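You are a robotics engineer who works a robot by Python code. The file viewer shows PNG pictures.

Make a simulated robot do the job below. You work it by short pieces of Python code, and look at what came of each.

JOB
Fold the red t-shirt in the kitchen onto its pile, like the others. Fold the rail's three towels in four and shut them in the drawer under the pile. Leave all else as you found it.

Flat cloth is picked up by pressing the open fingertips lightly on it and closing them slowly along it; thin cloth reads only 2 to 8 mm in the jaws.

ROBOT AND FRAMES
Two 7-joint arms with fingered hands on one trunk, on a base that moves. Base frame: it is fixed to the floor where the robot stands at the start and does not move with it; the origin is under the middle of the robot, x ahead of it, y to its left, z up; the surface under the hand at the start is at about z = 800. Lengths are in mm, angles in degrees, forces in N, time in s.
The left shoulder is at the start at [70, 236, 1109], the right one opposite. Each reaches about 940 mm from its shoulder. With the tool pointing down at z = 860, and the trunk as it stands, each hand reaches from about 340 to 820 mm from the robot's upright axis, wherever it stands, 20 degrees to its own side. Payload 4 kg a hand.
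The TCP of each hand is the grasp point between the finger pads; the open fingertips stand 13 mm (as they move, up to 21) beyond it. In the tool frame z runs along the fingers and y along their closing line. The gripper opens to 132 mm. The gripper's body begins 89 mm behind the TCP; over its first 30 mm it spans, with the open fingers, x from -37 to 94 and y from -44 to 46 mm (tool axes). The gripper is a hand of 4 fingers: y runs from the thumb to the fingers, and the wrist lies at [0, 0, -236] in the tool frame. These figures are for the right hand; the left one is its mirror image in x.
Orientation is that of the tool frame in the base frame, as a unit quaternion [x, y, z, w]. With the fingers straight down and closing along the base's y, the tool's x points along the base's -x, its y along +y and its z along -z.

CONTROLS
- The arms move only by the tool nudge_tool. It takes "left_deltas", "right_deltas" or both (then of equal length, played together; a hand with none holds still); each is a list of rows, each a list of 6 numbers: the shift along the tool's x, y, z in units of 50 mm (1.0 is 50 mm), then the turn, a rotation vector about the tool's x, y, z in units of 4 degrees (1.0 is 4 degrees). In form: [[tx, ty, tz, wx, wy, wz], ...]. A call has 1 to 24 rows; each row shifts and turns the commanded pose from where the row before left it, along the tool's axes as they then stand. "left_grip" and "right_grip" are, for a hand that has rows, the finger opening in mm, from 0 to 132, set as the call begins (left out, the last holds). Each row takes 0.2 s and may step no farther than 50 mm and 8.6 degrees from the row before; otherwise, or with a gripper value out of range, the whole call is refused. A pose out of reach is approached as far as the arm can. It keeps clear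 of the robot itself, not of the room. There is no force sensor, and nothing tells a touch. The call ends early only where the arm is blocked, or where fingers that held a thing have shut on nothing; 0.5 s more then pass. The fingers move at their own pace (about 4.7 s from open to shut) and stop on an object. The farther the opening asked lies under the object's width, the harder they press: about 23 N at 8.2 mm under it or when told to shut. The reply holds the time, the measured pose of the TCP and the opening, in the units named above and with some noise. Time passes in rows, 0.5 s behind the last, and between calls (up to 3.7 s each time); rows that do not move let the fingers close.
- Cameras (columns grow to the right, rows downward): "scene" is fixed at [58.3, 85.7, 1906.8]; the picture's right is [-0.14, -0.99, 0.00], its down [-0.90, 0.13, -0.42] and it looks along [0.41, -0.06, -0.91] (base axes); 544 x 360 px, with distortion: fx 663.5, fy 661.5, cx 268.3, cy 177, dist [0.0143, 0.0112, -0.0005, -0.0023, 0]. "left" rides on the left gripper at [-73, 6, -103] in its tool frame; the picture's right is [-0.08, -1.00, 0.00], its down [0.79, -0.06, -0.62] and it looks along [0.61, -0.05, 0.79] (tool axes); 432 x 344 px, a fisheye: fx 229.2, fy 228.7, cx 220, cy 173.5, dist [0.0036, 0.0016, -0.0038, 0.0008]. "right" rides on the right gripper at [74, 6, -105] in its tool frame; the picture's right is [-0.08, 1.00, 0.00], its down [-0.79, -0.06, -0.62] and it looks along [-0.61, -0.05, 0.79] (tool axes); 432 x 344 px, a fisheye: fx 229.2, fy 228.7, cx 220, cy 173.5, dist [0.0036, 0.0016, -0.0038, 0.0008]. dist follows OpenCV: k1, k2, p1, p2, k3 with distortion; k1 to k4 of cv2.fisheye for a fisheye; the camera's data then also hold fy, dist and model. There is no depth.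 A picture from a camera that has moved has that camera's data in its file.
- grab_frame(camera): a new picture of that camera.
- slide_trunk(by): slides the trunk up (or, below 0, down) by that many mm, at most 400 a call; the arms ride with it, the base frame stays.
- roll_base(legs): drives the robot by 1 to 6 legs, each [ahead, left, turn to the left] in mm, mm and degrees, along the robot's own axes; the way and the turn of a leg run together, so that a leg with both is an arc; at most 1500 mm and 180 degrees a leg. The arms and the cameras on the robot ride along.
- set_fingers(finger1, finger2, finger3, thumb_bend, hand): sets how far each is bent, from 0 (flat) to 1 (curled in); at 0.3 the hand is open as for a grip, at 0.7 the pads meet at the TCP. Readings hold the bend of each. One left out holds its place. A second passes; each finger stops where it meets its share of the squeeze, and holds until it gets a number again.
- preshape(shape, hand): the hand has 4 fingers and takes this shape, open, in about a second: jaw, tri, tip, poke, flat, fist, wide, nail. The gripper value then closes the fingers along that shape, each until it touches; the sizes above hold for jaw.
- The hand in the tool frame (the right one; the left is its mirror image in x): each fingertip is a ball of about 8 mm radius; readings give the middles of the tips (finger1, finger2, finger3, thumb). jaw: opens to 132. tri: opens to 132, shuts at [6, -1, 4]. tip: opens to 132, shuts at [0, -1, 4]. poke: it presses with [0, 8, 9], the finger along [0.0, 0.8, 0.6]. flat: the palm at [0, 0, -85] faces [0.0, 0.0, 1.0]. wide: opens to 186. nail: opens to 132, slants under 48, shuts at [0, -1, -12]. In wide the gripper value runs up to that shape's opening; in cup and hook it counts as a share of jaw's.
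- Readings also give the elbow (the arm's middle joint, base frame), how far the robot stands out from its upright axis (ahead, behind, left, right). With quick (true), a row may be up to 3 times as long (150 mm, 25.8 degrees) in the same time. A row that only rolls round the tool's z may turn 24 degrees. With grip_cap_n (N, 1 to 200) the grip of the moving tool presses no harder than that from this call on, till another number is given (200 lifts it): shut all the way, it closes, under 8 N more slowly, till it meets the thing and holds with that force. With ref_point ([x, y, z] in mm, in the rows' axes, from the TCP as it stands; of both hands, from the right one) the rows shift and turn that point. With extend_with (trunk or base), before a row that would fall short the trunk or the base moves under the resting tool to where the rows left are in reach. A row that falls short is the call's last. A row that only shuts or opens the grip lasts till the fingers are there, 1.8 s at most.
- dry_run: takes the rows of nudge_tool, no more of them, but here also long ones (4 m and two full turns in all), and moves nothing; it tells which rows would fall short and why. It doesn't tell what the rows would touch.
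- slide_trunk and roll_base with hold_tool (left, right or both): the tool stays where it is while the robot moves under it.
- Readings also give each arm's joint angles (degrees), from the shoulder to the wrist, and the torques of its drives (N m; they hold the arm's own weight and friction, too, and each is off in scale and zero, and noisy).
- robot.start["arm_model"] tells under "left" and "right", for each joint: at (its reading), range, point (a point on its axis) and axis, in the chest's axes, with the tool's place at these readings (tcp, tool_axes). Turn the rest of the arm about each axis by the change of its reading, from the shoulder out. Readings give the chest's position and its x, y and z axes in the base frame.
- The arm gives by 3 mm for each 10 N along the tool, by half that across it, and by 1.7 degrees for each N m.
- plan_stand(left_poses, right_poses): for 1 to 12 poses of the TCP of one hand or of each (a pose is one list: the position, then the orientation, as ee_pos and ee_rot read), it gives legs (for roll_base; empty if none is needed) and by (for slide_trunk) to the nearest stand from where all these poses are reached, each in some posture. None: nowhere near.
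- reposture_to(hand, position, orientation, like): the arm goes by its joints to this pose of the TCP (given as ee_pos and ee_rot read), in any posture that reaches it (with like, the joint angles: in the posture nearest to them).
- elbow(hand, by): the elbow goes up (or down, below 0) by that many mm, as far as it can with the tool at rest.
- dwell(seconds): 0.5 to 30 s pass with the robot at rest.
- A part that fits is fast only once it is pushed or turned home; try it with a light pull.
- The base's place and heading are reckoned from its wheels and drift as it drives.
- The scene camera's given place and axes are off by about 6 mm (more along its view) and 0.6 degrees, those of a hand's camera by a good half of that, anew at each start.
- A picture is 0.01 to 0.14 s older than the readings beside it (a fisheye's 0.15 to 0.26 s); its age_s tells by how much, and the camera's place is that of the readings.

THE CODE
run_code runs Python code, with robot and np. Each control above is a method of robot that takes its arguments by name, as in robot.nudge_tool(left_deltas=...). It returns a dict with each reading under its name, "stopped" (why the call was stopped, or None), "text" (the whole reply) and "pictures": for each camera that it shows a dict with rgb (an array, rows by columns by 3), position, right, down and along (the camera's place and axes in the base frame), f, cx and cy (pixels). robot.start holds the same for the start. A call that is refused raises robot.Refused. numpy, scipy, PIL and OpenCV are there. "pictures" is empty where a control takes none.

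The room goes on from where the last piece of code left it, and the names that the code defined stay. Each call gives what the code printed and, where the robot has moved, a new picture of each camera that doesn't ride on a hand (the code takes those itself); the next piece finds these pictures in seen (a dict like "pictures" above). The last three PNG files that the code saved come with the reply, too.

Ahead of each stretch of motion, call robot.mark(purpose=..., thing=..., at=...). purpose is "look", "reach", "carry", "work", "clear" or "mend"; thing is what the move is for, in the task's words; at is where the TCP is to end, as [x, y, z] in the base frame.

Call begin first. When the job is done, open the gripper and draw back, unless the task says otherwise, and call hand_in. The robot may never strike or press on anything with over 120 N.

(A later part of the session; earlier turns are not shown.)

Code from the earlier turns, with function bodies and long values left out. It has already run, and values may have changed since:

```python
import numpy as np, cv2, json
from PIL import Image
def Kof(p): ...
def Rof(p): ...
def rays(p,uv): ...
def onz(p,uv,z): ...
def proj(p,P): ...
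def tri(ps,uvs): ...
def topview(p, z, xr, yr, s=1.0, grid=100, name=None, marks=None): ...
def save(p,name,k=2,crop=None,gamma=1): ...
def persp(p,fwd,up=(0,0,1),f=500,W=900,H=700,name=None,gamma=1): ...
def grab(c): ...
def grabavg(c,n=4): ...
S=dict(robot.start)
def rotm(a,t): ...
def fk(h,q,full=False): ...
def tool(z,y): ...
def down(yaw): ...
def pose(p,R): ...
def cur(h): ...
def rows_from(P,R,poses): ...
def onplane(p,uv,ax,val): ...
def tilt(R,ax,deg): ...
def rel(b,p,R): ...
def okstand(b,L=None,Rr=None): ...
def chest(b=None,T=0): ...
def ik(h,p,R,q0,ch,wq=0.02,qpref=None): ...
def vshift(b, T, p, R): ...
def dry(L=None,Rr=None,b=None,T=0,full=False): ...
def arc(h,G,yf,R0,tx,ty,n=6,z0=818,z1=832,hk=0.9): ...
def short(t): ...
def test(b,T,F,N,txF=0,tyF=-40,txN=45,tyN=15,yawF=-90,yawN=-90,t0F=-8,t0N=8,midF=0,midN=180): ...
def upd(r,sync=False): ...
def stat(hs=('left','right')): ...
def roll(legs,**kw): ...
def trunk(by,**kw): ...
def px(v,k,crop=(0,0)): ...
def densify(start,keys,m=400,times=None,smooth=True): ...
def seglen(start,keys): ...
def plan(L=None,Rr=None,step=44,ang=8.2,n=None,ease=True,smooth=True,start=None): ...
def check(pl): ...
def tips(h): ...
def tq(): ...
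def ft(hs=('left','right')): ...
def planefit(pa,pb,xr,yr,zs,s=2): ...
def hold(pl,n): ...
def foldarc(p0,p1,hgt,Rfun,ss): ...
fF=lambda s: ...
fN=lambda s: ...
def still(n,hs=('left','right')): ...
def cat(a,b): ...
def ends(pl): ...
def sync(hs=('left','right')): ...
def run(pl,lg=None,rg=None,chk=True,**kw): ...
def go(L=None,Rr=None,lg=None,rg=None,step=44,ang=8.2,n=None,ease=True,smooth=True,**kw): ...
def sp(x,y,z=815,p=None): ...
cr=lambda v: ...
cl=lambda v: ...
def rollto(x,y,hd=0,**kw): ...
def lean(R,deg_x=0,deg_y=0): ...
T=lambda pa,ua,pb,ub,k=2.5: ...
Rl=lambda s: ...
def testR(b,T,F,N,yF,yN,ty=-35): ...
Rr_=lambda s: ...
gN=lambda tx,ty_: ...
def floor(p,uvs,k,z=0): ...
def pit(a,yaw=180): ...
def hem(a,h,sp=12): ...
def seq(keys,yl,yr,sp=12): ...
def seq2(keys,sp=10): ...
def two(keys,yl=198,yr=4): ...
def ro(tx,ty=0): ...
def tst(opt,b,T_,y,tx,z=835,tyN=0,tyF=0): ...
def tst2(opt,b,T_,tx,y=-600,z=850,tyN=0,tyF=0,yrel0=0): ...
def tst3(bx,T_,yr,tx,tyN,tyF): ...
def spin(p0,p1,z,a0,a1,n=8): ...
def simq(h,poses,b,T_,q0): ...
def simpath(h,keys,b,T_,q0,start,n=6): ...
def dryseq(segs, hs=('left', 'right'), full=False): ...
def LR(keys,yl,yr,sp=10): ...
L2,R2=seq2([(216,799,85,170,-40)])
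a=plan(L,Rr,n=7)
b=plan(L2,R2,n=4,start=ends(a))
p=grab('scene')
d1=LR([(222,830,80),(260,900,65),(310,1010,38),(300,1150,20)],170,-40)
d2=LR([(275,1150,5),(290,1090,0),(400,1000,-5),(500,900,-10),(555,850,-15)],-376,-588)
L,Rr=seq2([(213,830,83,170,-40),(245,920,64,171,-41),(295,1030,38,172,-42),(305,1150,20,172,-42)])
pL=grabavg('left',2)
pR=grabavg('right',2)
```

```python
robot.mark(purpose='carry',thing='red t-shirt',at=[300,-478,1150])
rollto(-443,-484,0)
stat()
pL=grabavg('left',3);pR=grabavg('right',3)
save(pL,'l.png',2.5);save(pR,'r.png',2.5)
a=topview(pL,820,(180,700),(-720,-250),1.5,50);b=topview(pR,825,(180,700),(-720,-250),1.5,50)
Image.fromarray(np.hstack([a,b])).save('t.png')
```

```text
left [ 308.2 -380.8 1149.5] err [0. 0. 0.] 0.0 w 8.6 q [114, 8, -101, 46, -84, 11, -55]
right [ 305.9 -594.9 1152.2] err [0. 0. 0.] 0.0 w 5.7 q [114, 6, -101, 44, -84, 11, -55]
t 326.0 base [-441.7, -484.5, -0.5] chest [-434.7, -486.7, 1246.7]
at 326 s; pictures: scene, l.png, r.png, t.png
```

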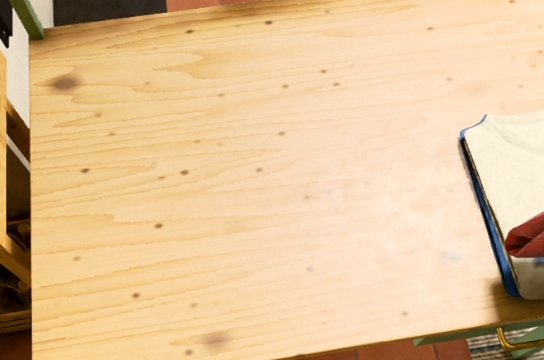

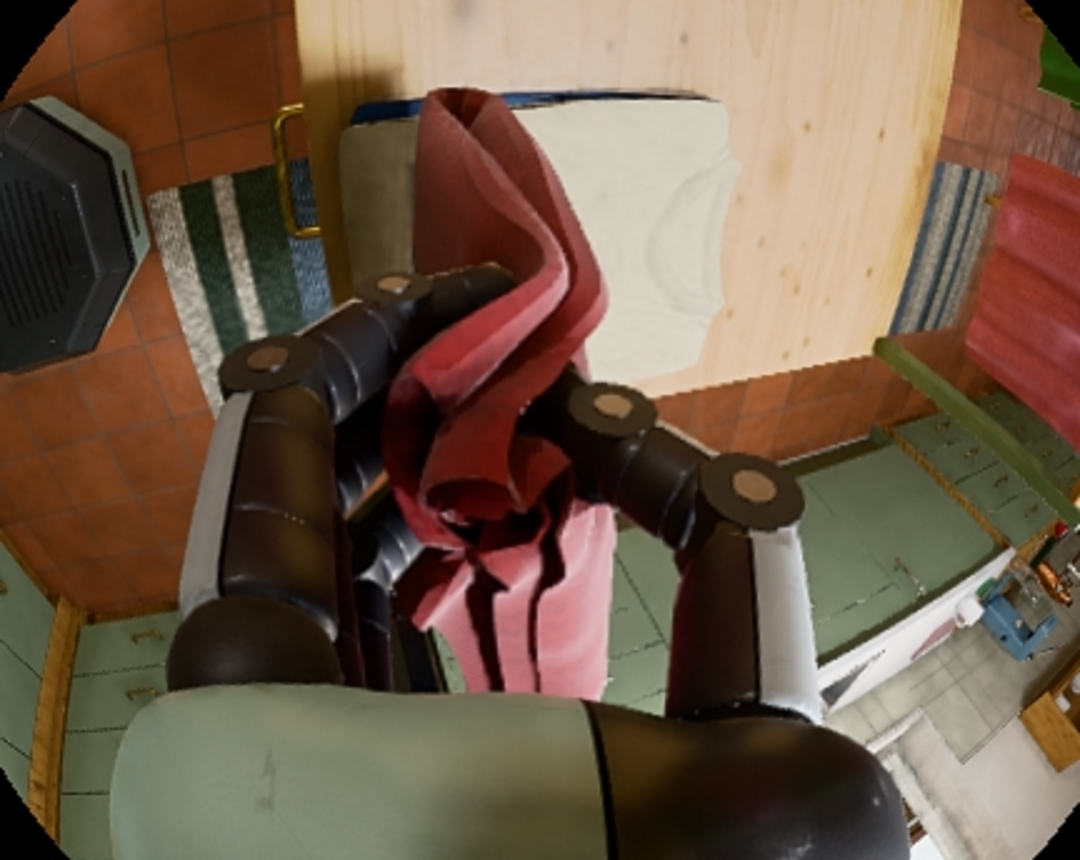

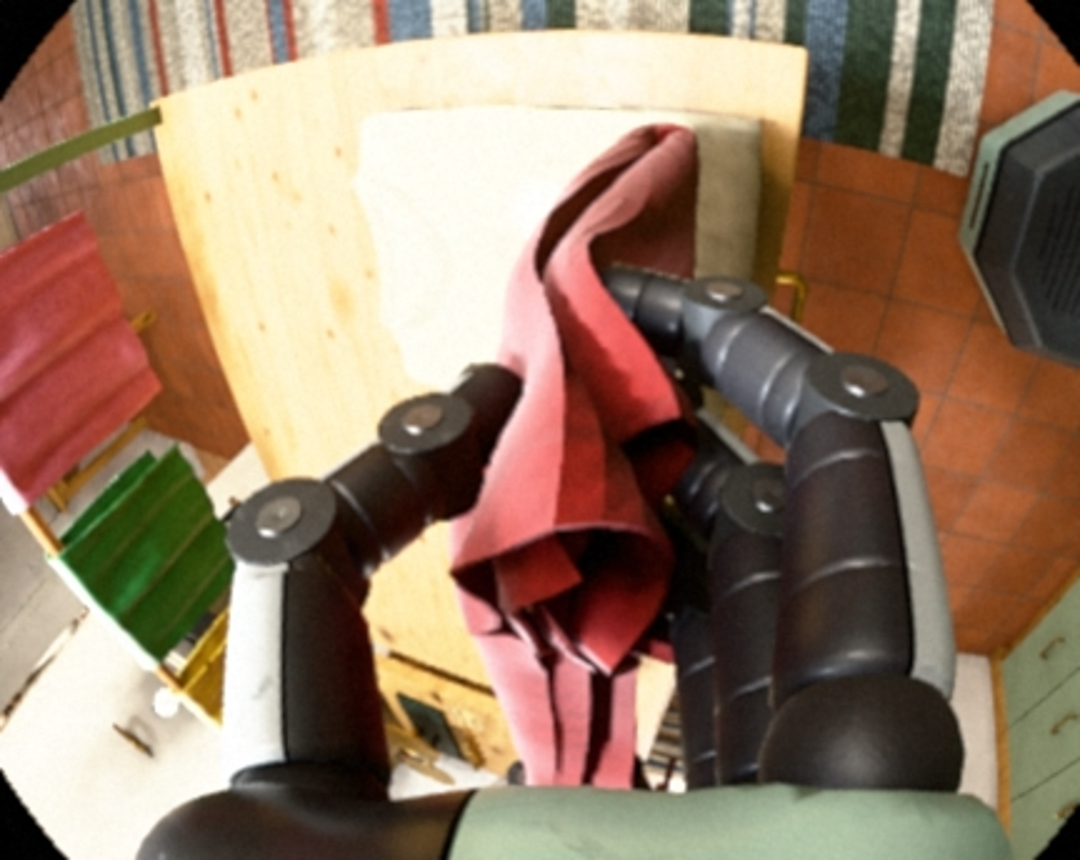

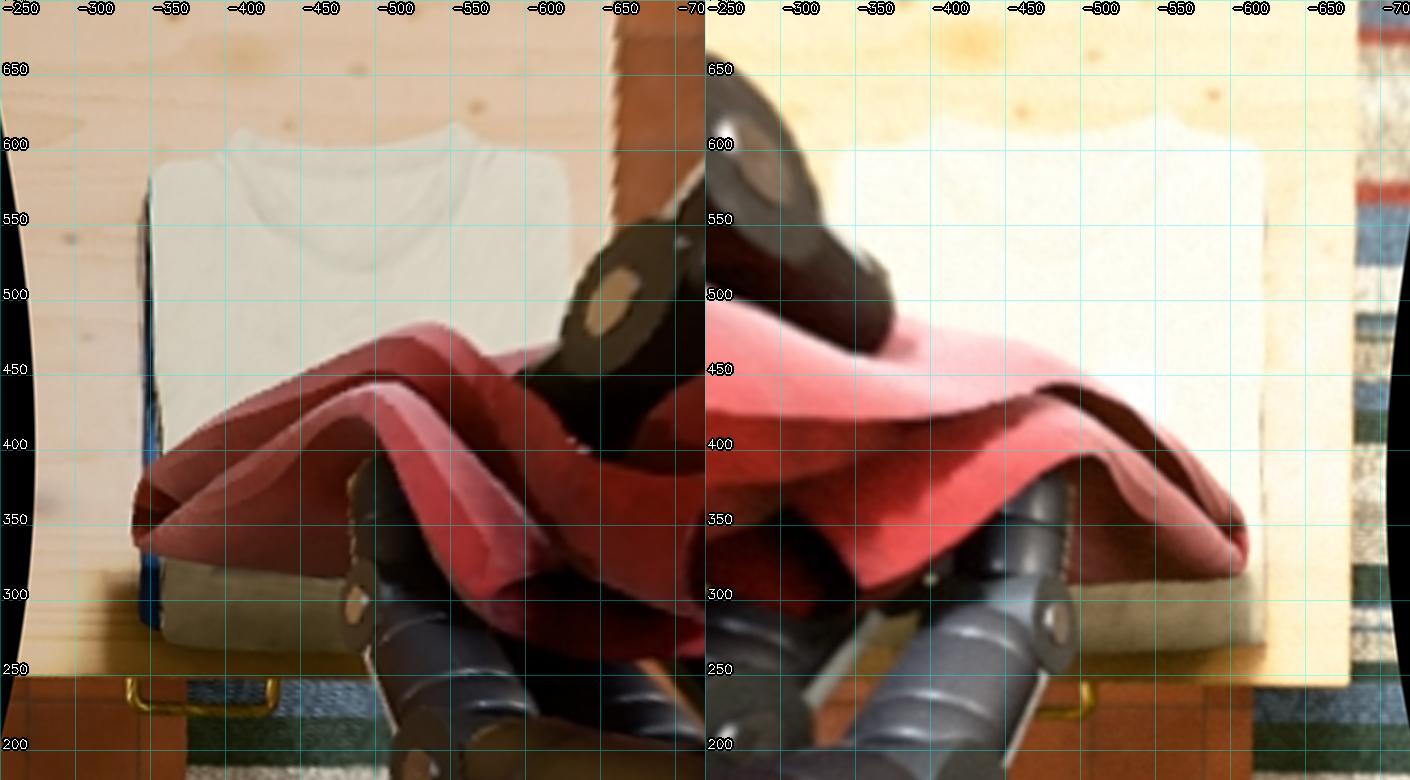

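```python
print('handle R end',T(pL,(295,232),pR,(801,284)))
pLp,pRp=pL,pR
r=rollto(-55,-484,0,hold_tool='both')
print(r['text'][:200] if r.get('stopped') else '')
stat(); print(S['left_elbow'],S['right_elbow'])
pL=grabavg('left',3);pR=grabavg('right',3)
save(pL,'l.png',2.5);save(pR,'r.png',2.5)
a=topview(pL,820,(180,700),(-720,-250),1.5,50);b=topview(pR,825,(180,700),(-720,-250),1.5,50)
Image.fromarray(np.hstack([a,b])).save('t.png')
```

```text
handle R end (array([ 216. , -459.5,  716.5]), [1.6, 1.6])

left [ 297.9 -377.6 1151. ] err [0. 0. 0.] 0.0 w 8.6 q [132, 32, -90, 136, -84, 21, 11]
right [ 296.2 -591.5 1154.3] err [0. 0. 0.] 0.0 w 3.9 q [132, 35, -89, 137, -84, 21, 11]
t 333.8 base [-107.5, -486.0, -0.2] chest [-108.0, -476.7, 1247.8]
[201.1, -92.9, 1454.0] [191.1, -894.9, 1449.9]
at 334 s; pictures: scene, l.png, r.png, t.png
```

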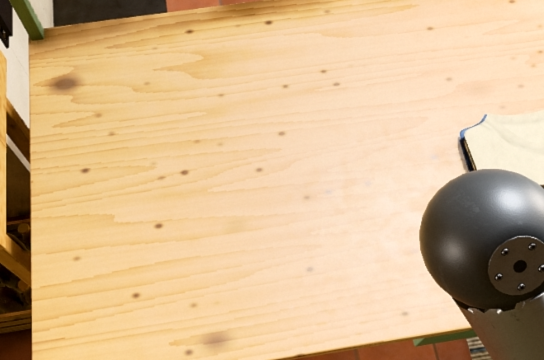

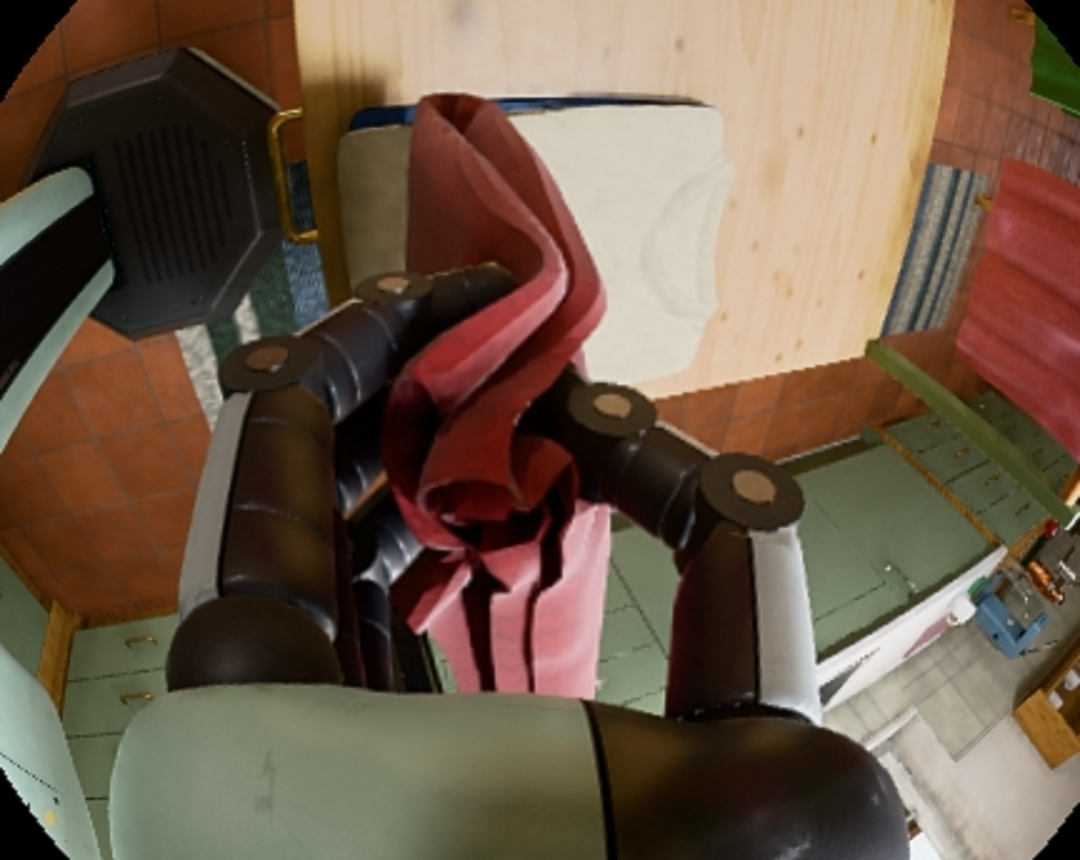

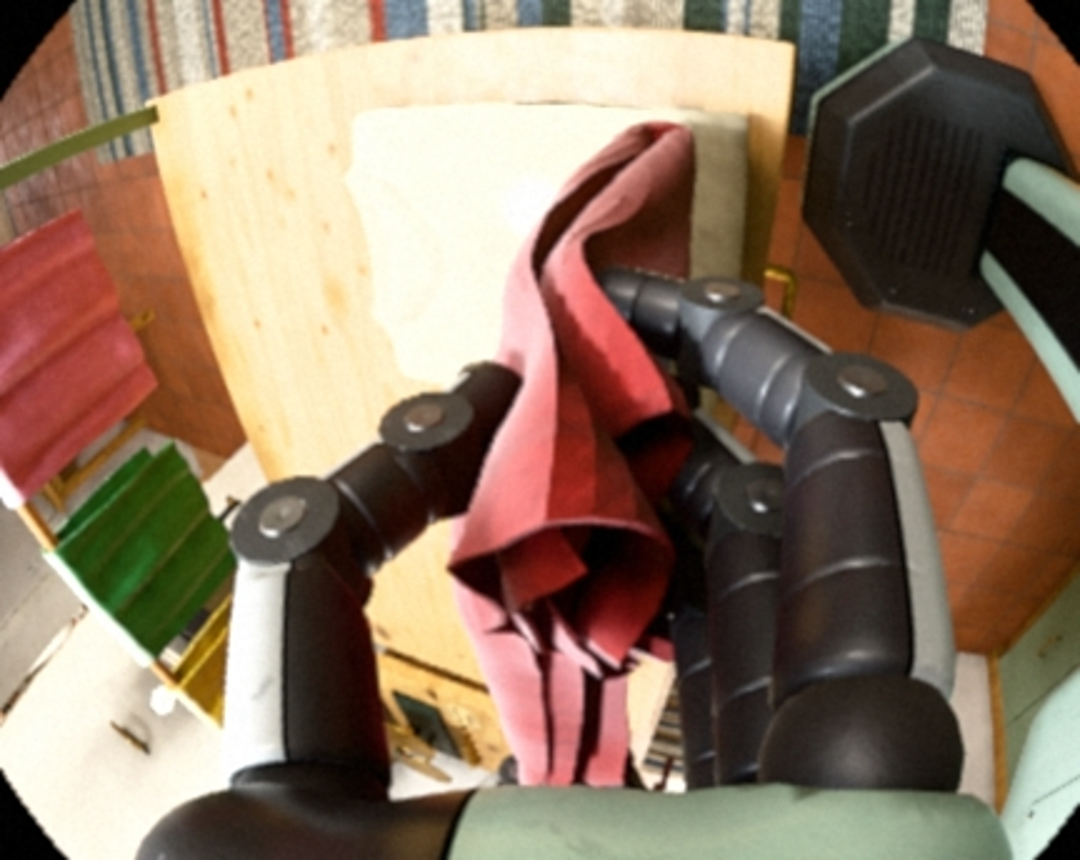

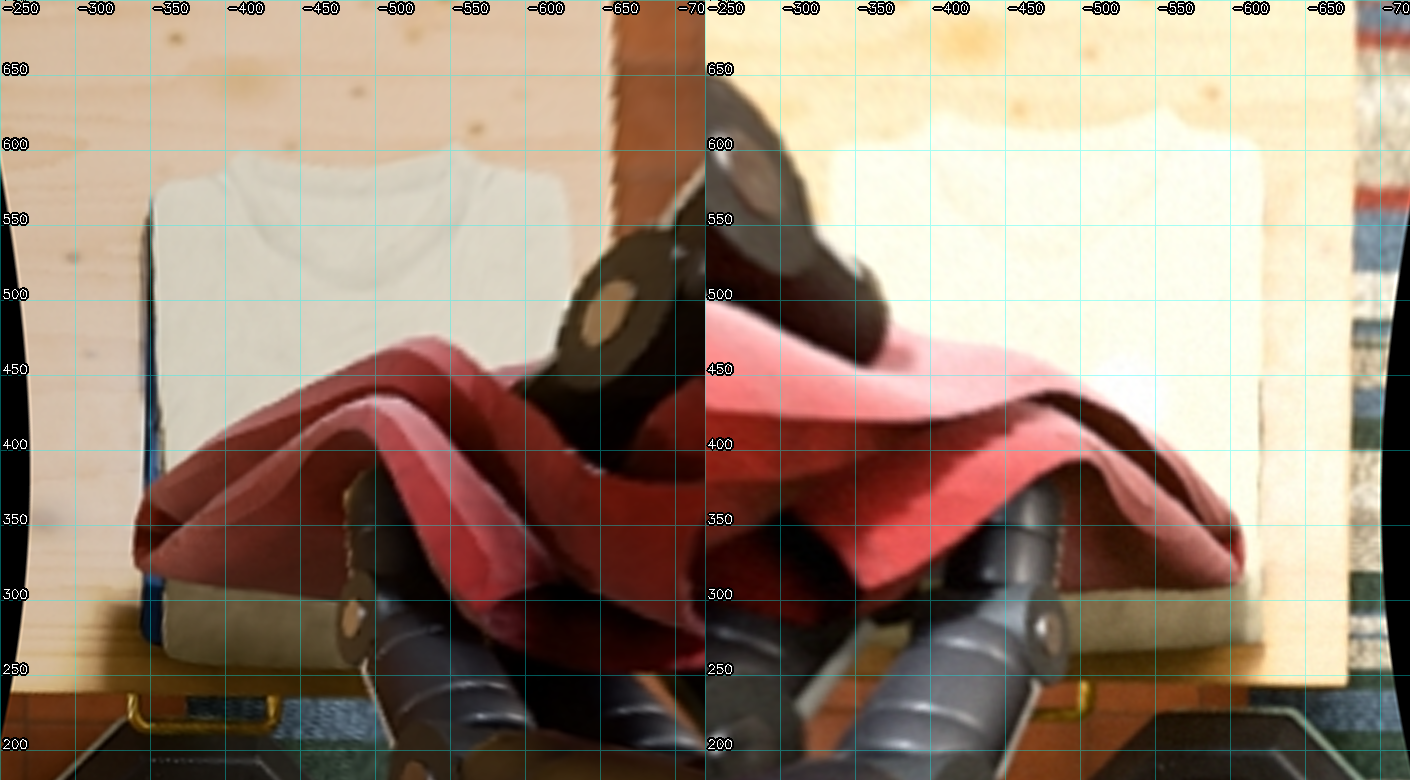

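```python
print(r['text'][:120]); print([l for l in r['text'].split('\n') if 'short' in l or 'keep' in l]); print(S['chest axes'])
for pe in (-15,-10,-6,-3):
    L,Rr=two([(262,1135,12),(262,1112,10),(300,1090,6),(410,1000,0),(500,905,pe*.7),(542,858,pe)],-388,-602)
    print(pe,short(dry(L,Rr)))
```

```text
t: 333.8
left_ee_pos: [297.9, -377.6, 1151.0]
left_ee_rot: [-0.671, 0.72, -0.127, 0.12]
left_width: 8.6
left_shape: jaw

['cut short: leg 1']
[[1.0, -0.003, 0.004], [0.0031, 1.0, -0.0066], [-0.004, 0.0067, 1.0]]
-15 ['l:6 joint 3 at its end (1 is at the  16.0/1.0', 'r:6 joint 3 at its end (1 is at the  12.0/1.0']
-10 ['every row is in reach']
-6 ['every row is in reach']
-3 ['every row is in reach']
at 334 s; pictures: scene
```

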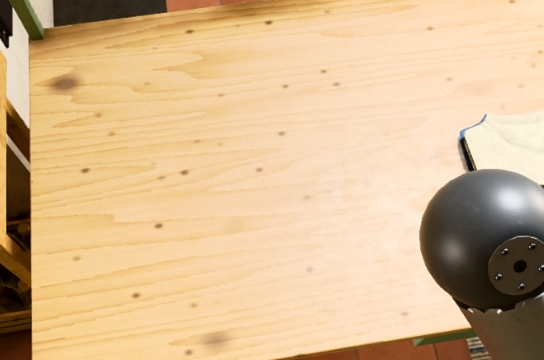

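```python
robot.mark(purpose='carry',thing='red t-shirt',at=[542,-495,858])
def two2(keys,yl,yr,dx=0):
    L,Rr=two(keys,yl,yr)
    return [((p[0]-dx,p[1],p[2]),R) for p,R in L],[((p[0]+dx,p[1],p[2]),R) for p,R in Rr]
L,Rr=two2([(265,1138,13),(260,1116,10),(272,1100,8),(300,1082,6)],-388,-602,5)
go(L,Rr,step=14)
stat()
pL=grabavg('left',3);pR=grabavg('right',3)
save(pL,'l.png',2.5);save(pR,'r.png',2.5)
a=topview(pL,826,(180,700),(-720,-250),1.5,50);b=topview(pR,830,(180,700),(-720,-250),1.5,50)
Image.fromarray(np.hstack([a,b])).save('t.png')
```

```text
left [ 294.9 -388.4 1081.7] err [-0.1 -0.4 -0.3] 0.4 w 8.6 q [134, 27, -109, 130, -68, 25, 11]
right [ 304.6 -601.8 1085.1] err [-0.4  0.2  0.1] 0.1 w 3.9 q [134, 33, -111, 130, -69, 25, 5]
t 336.8 base [-107.6, -486.0, -0.2] chest [-107.6, -476.9, 1247.9]
at 339 s; pictures: scene, l.png, r.png, t.png
```

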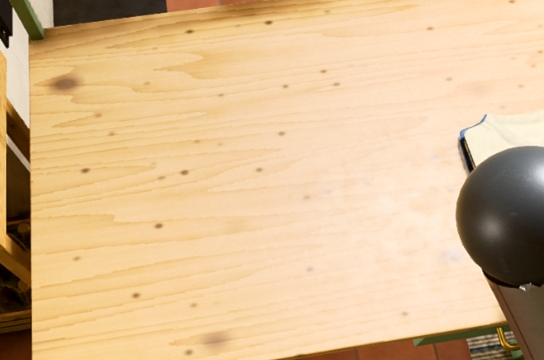

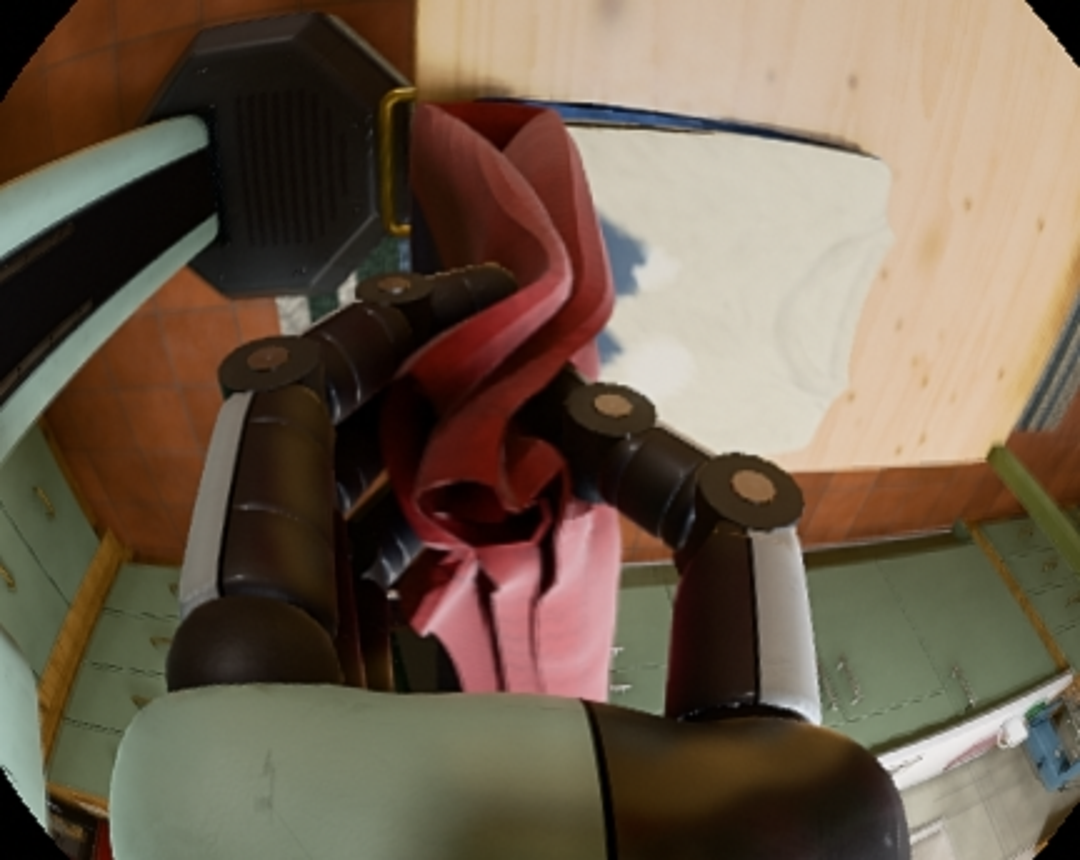

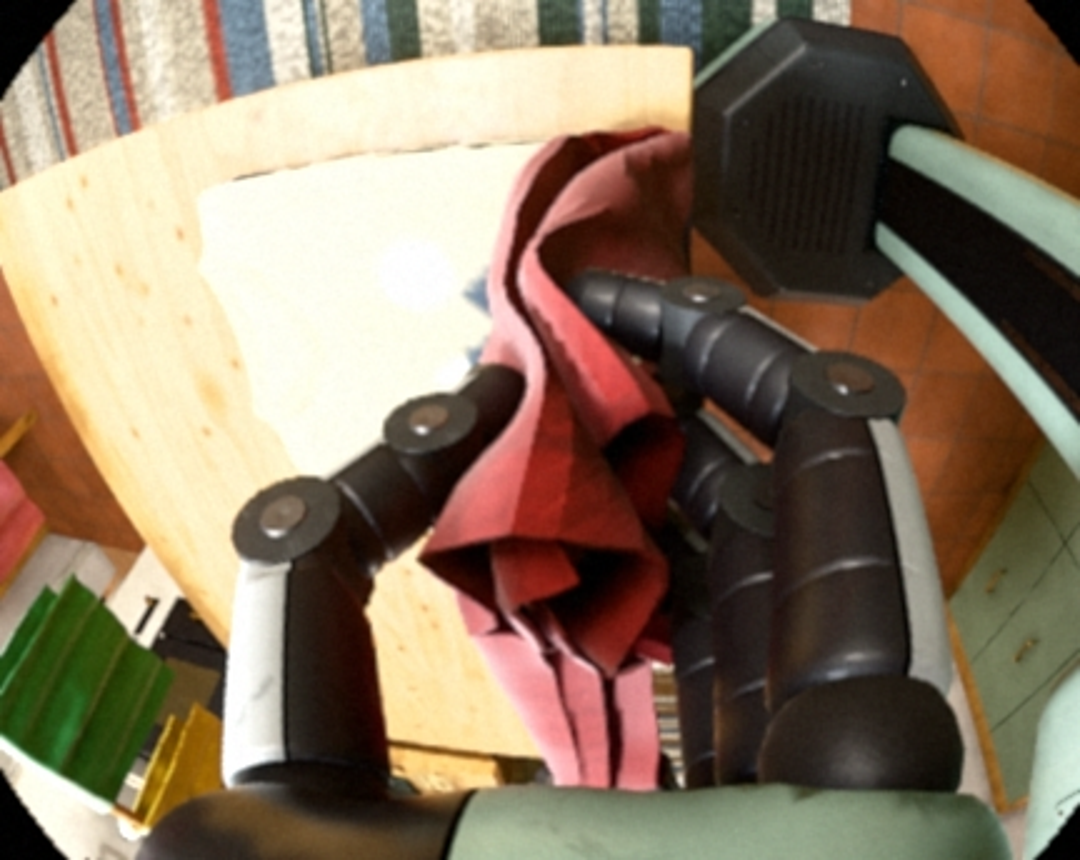

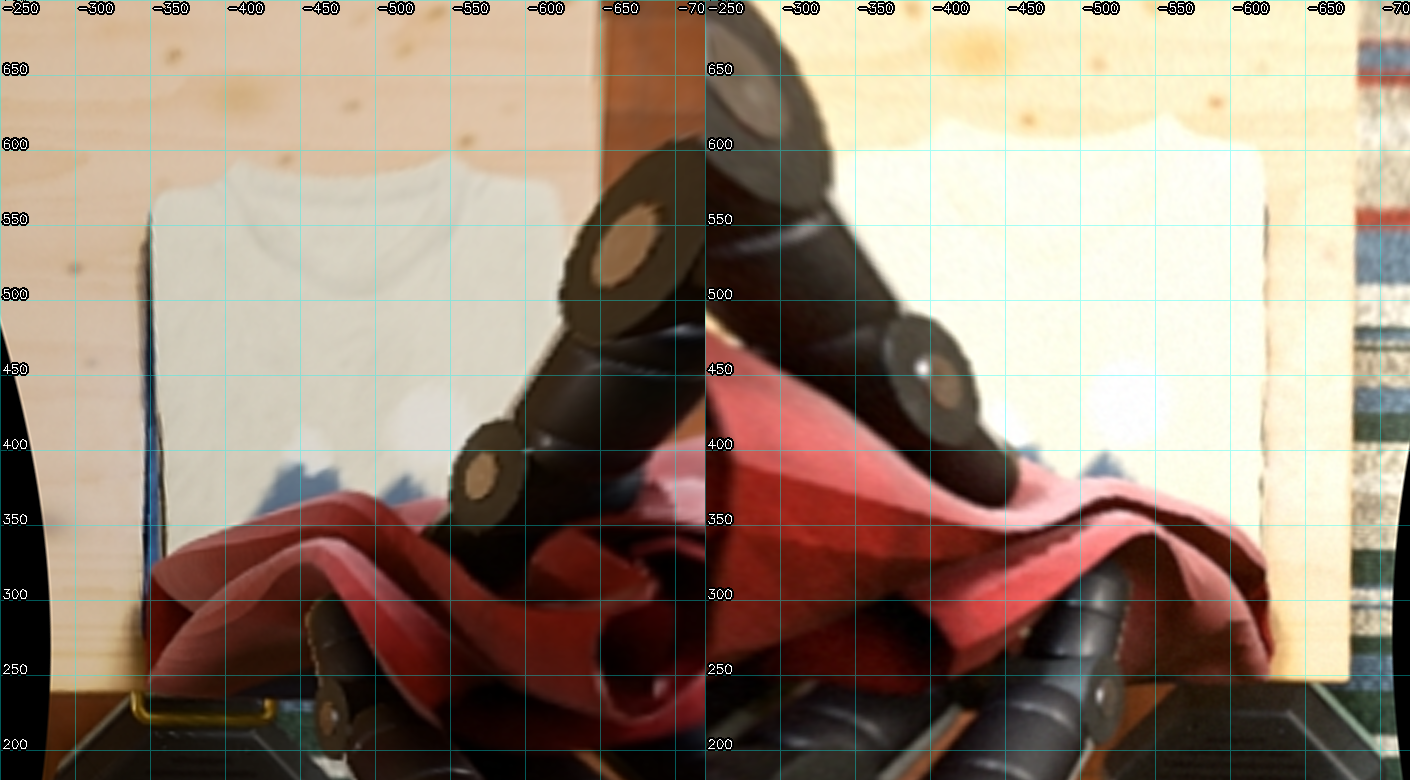

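```python
L,Rr=two2([(350,1058,3),(420,1003,-1),(470,950,-5)],-387,-600,2)
go(L,Rr,step=22)
stat()
pL=grabavg('left',3);pR=grabavg('right',3)
save(pL,'l.png',2.5);save(pR,'r.png',2.5)
a=topview(pL,826,(180,700),(-720,-250),1.5,50);b=topview(pR,830,(180,700),(-720,-250),1.5,50)
Image.fromarray(np.hstack([a,b])).save('t.png')
```

```text
left [ 471.9 -388.2  947.2] err [ 3.9 -1.2 -2.8] 0.2 w 8.3 q [112, 11, -127, 80, -64, 31, -21]
right [ 477.  -601.5  950.3] err [ 5.  -1.5 -2.7] 0.3 w 3.1 q [112, 15, -127, 81, -64, 30, -24]
t 343.0 base [-107.6, -486.0, -0.2] chest [-105.4, -476.9, 1248.0]
at 343 s; pictures: scene, l.png, r.png, t.png
```

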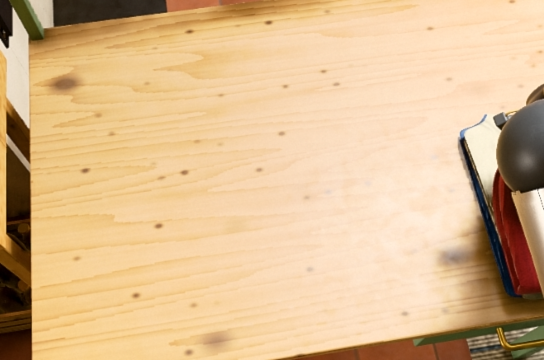

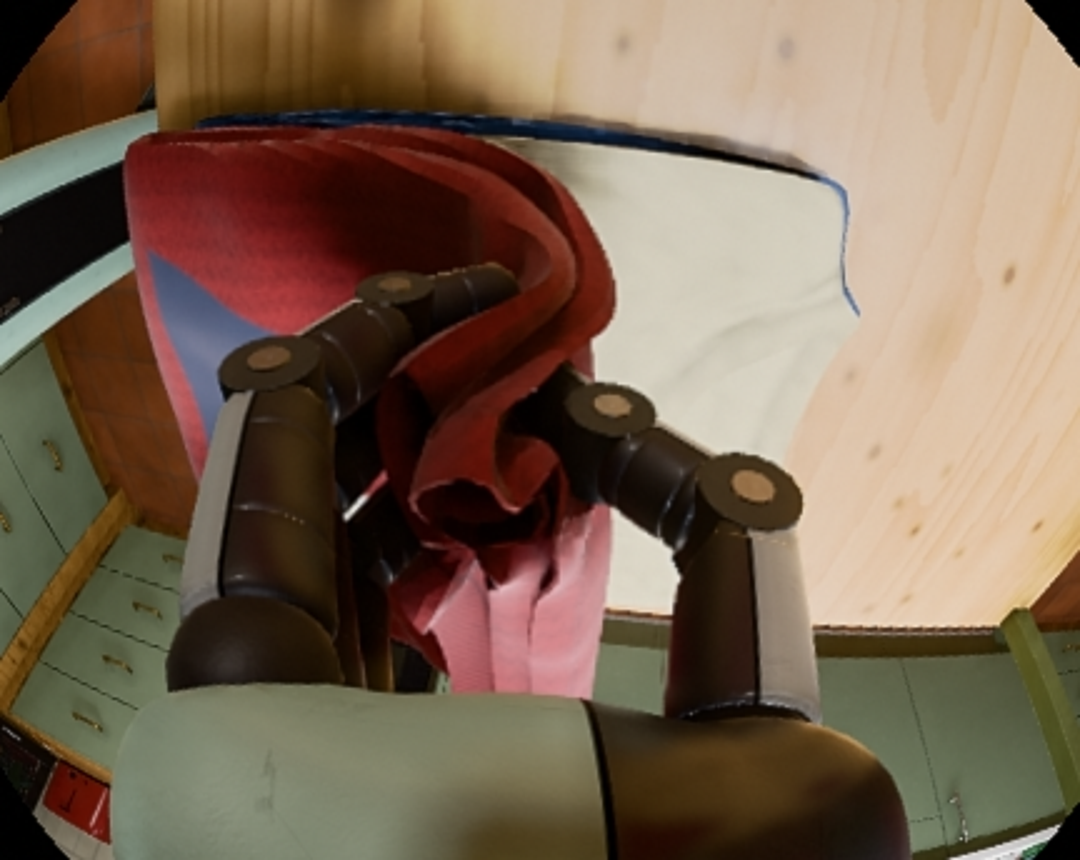

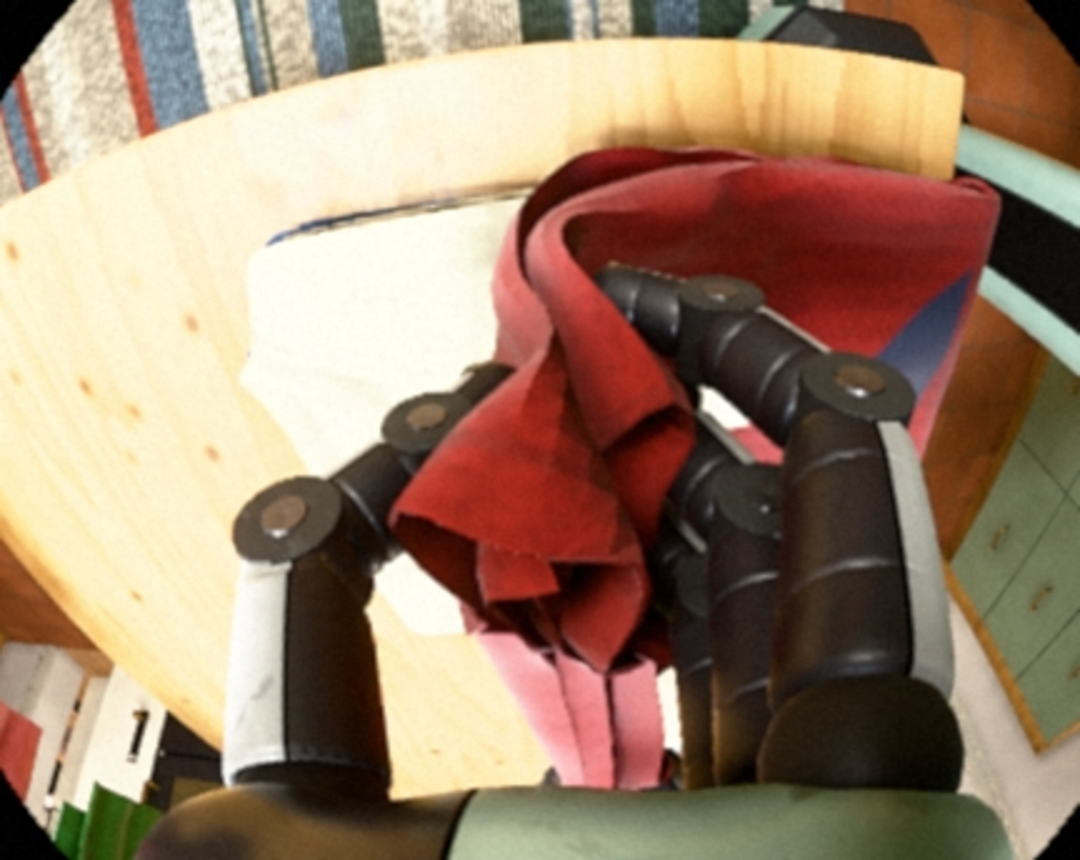

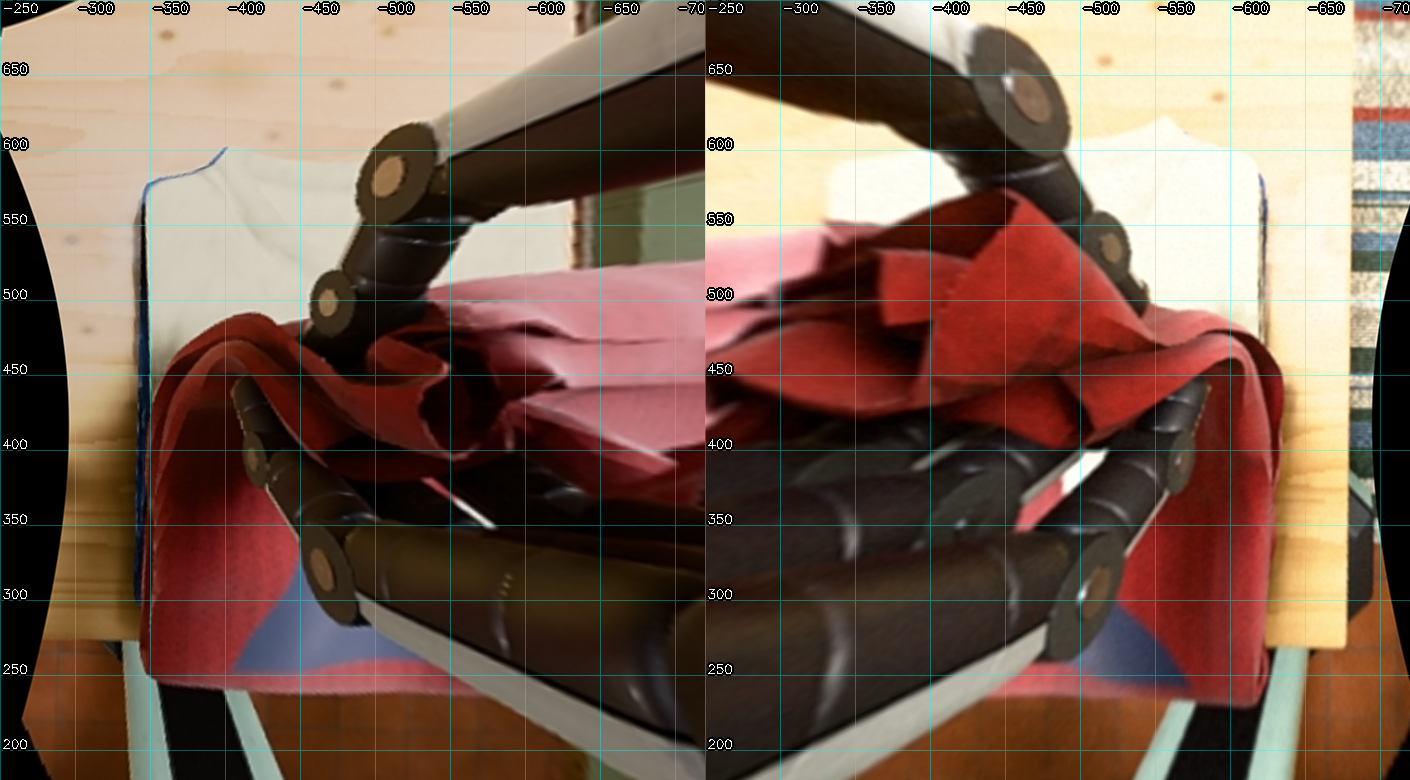

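```python
L,Rr=two2([(510,903,-8),(543,862,-10)],-385,-598,0)
go(L,Rr,step=20)
stat()
pL=grabavg('left',3);pR=grabavg('right',3)
save(pL,'l.png',2.5);save(pR,'r.png',2.5)
p=grabavg('scene',3); save(p,'s.png',5,(420,90,544,330))
```

```text
left [ 544.  -386.2  862.1] err [ 1.  -1.2  0.1] 0.1 w 8.3 q [93, -9, -145, 34, -64, 53, -39]
right [ 545.8 -598.3  866.1] err [ 2.8 -0.3  1.1] 0.3 w 2.6 q [94, -5, -143, 35, -64, 52, -42]
t 345.0 base [-107.7, -486.0, -0.2] chest [-107.7, -477.1, 1247.8]
at 345 s; pictures: scene, l.png, r.png, s.png
```

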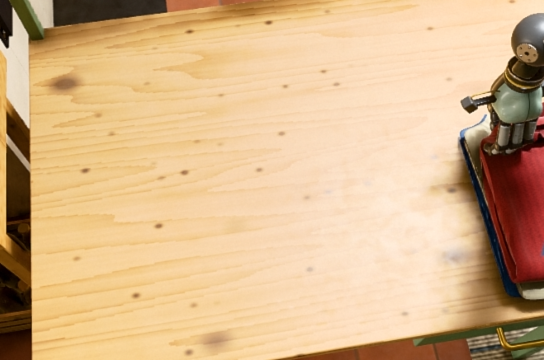

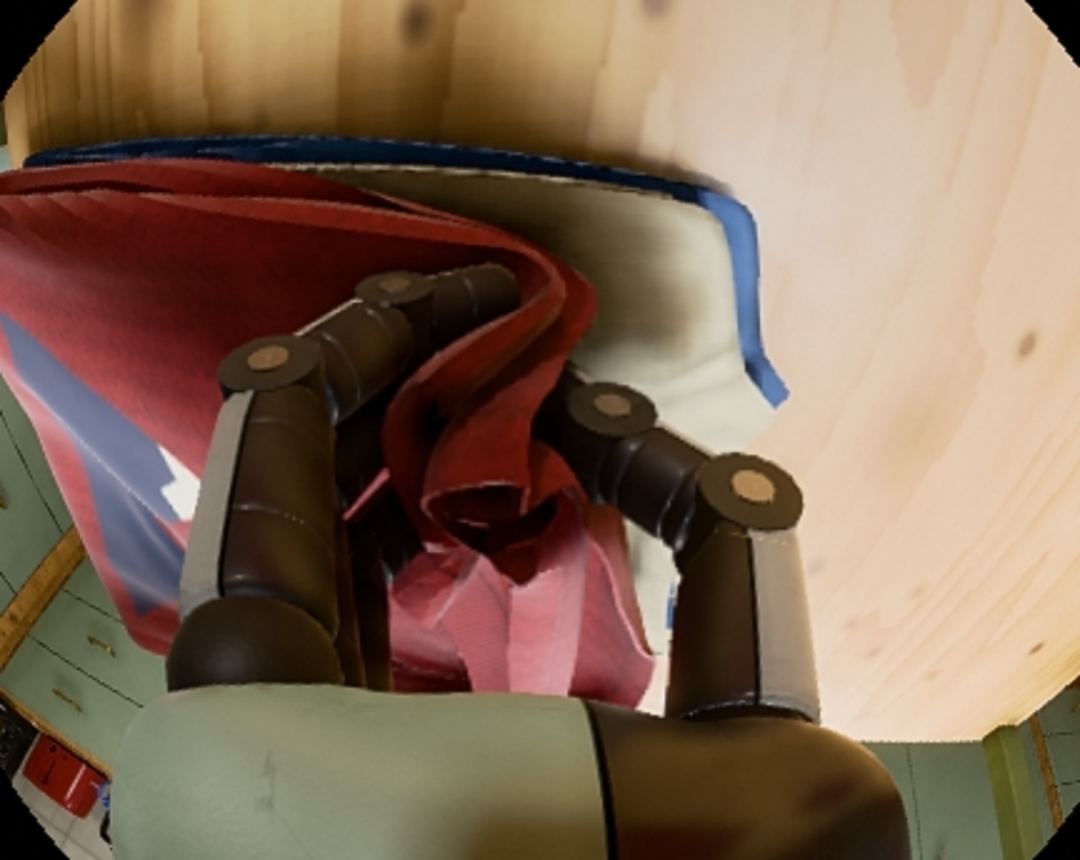

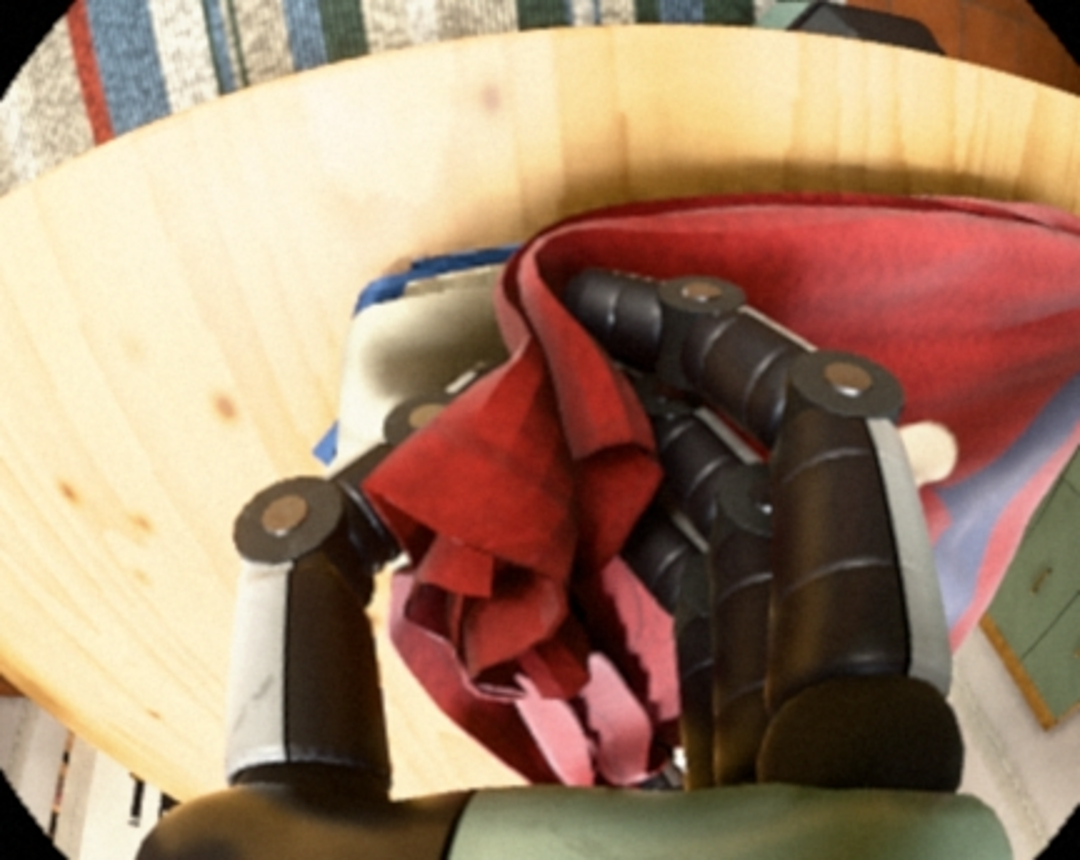

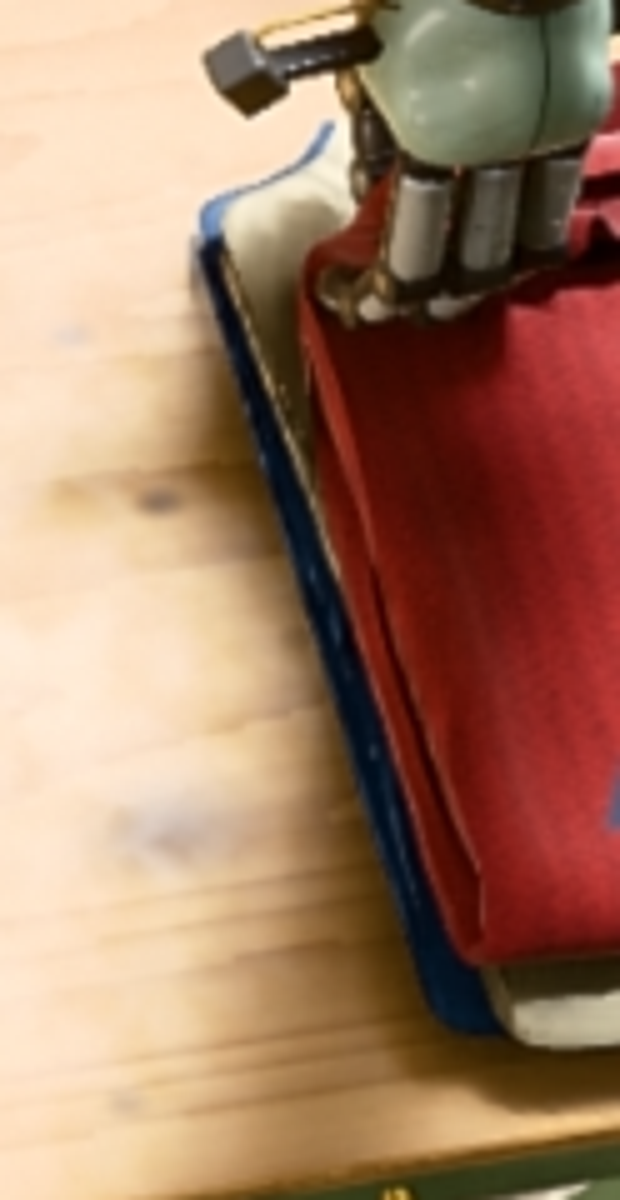

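```python
robot.mark(purpose='clear',thing='red t-shirt',at=[630,-492,880])
L,Rr=two2([(543,859,-9)],-385,-598,0)
run(plan(L,Rr,n=8),lg=54,rg=54)
pL=grabavg('left',2);pR=grabavg('right',2)
save(pL,'l.png',2.5);save(pR,'r.png',2.5)
stat()
```

```text
left [ 547.  -386.5  856.8] err [ 4.  -1.5 -2.2] 0.4 w 46.0 q [93, -8, -143, 34, -64, 51, -39]
right [ 546.9 -599.4  860.3] err [ 3.9 -1.4 -1.7] 0.2 w 38.7 q [94, -4, -140, 37, -65, 48, -42]
t 348.2 base [-107.6, -486.0, -0.2] chest [-105.8, -476.8, 1247.7]
at 348 s; pictures: scene, l.png, r.png
```

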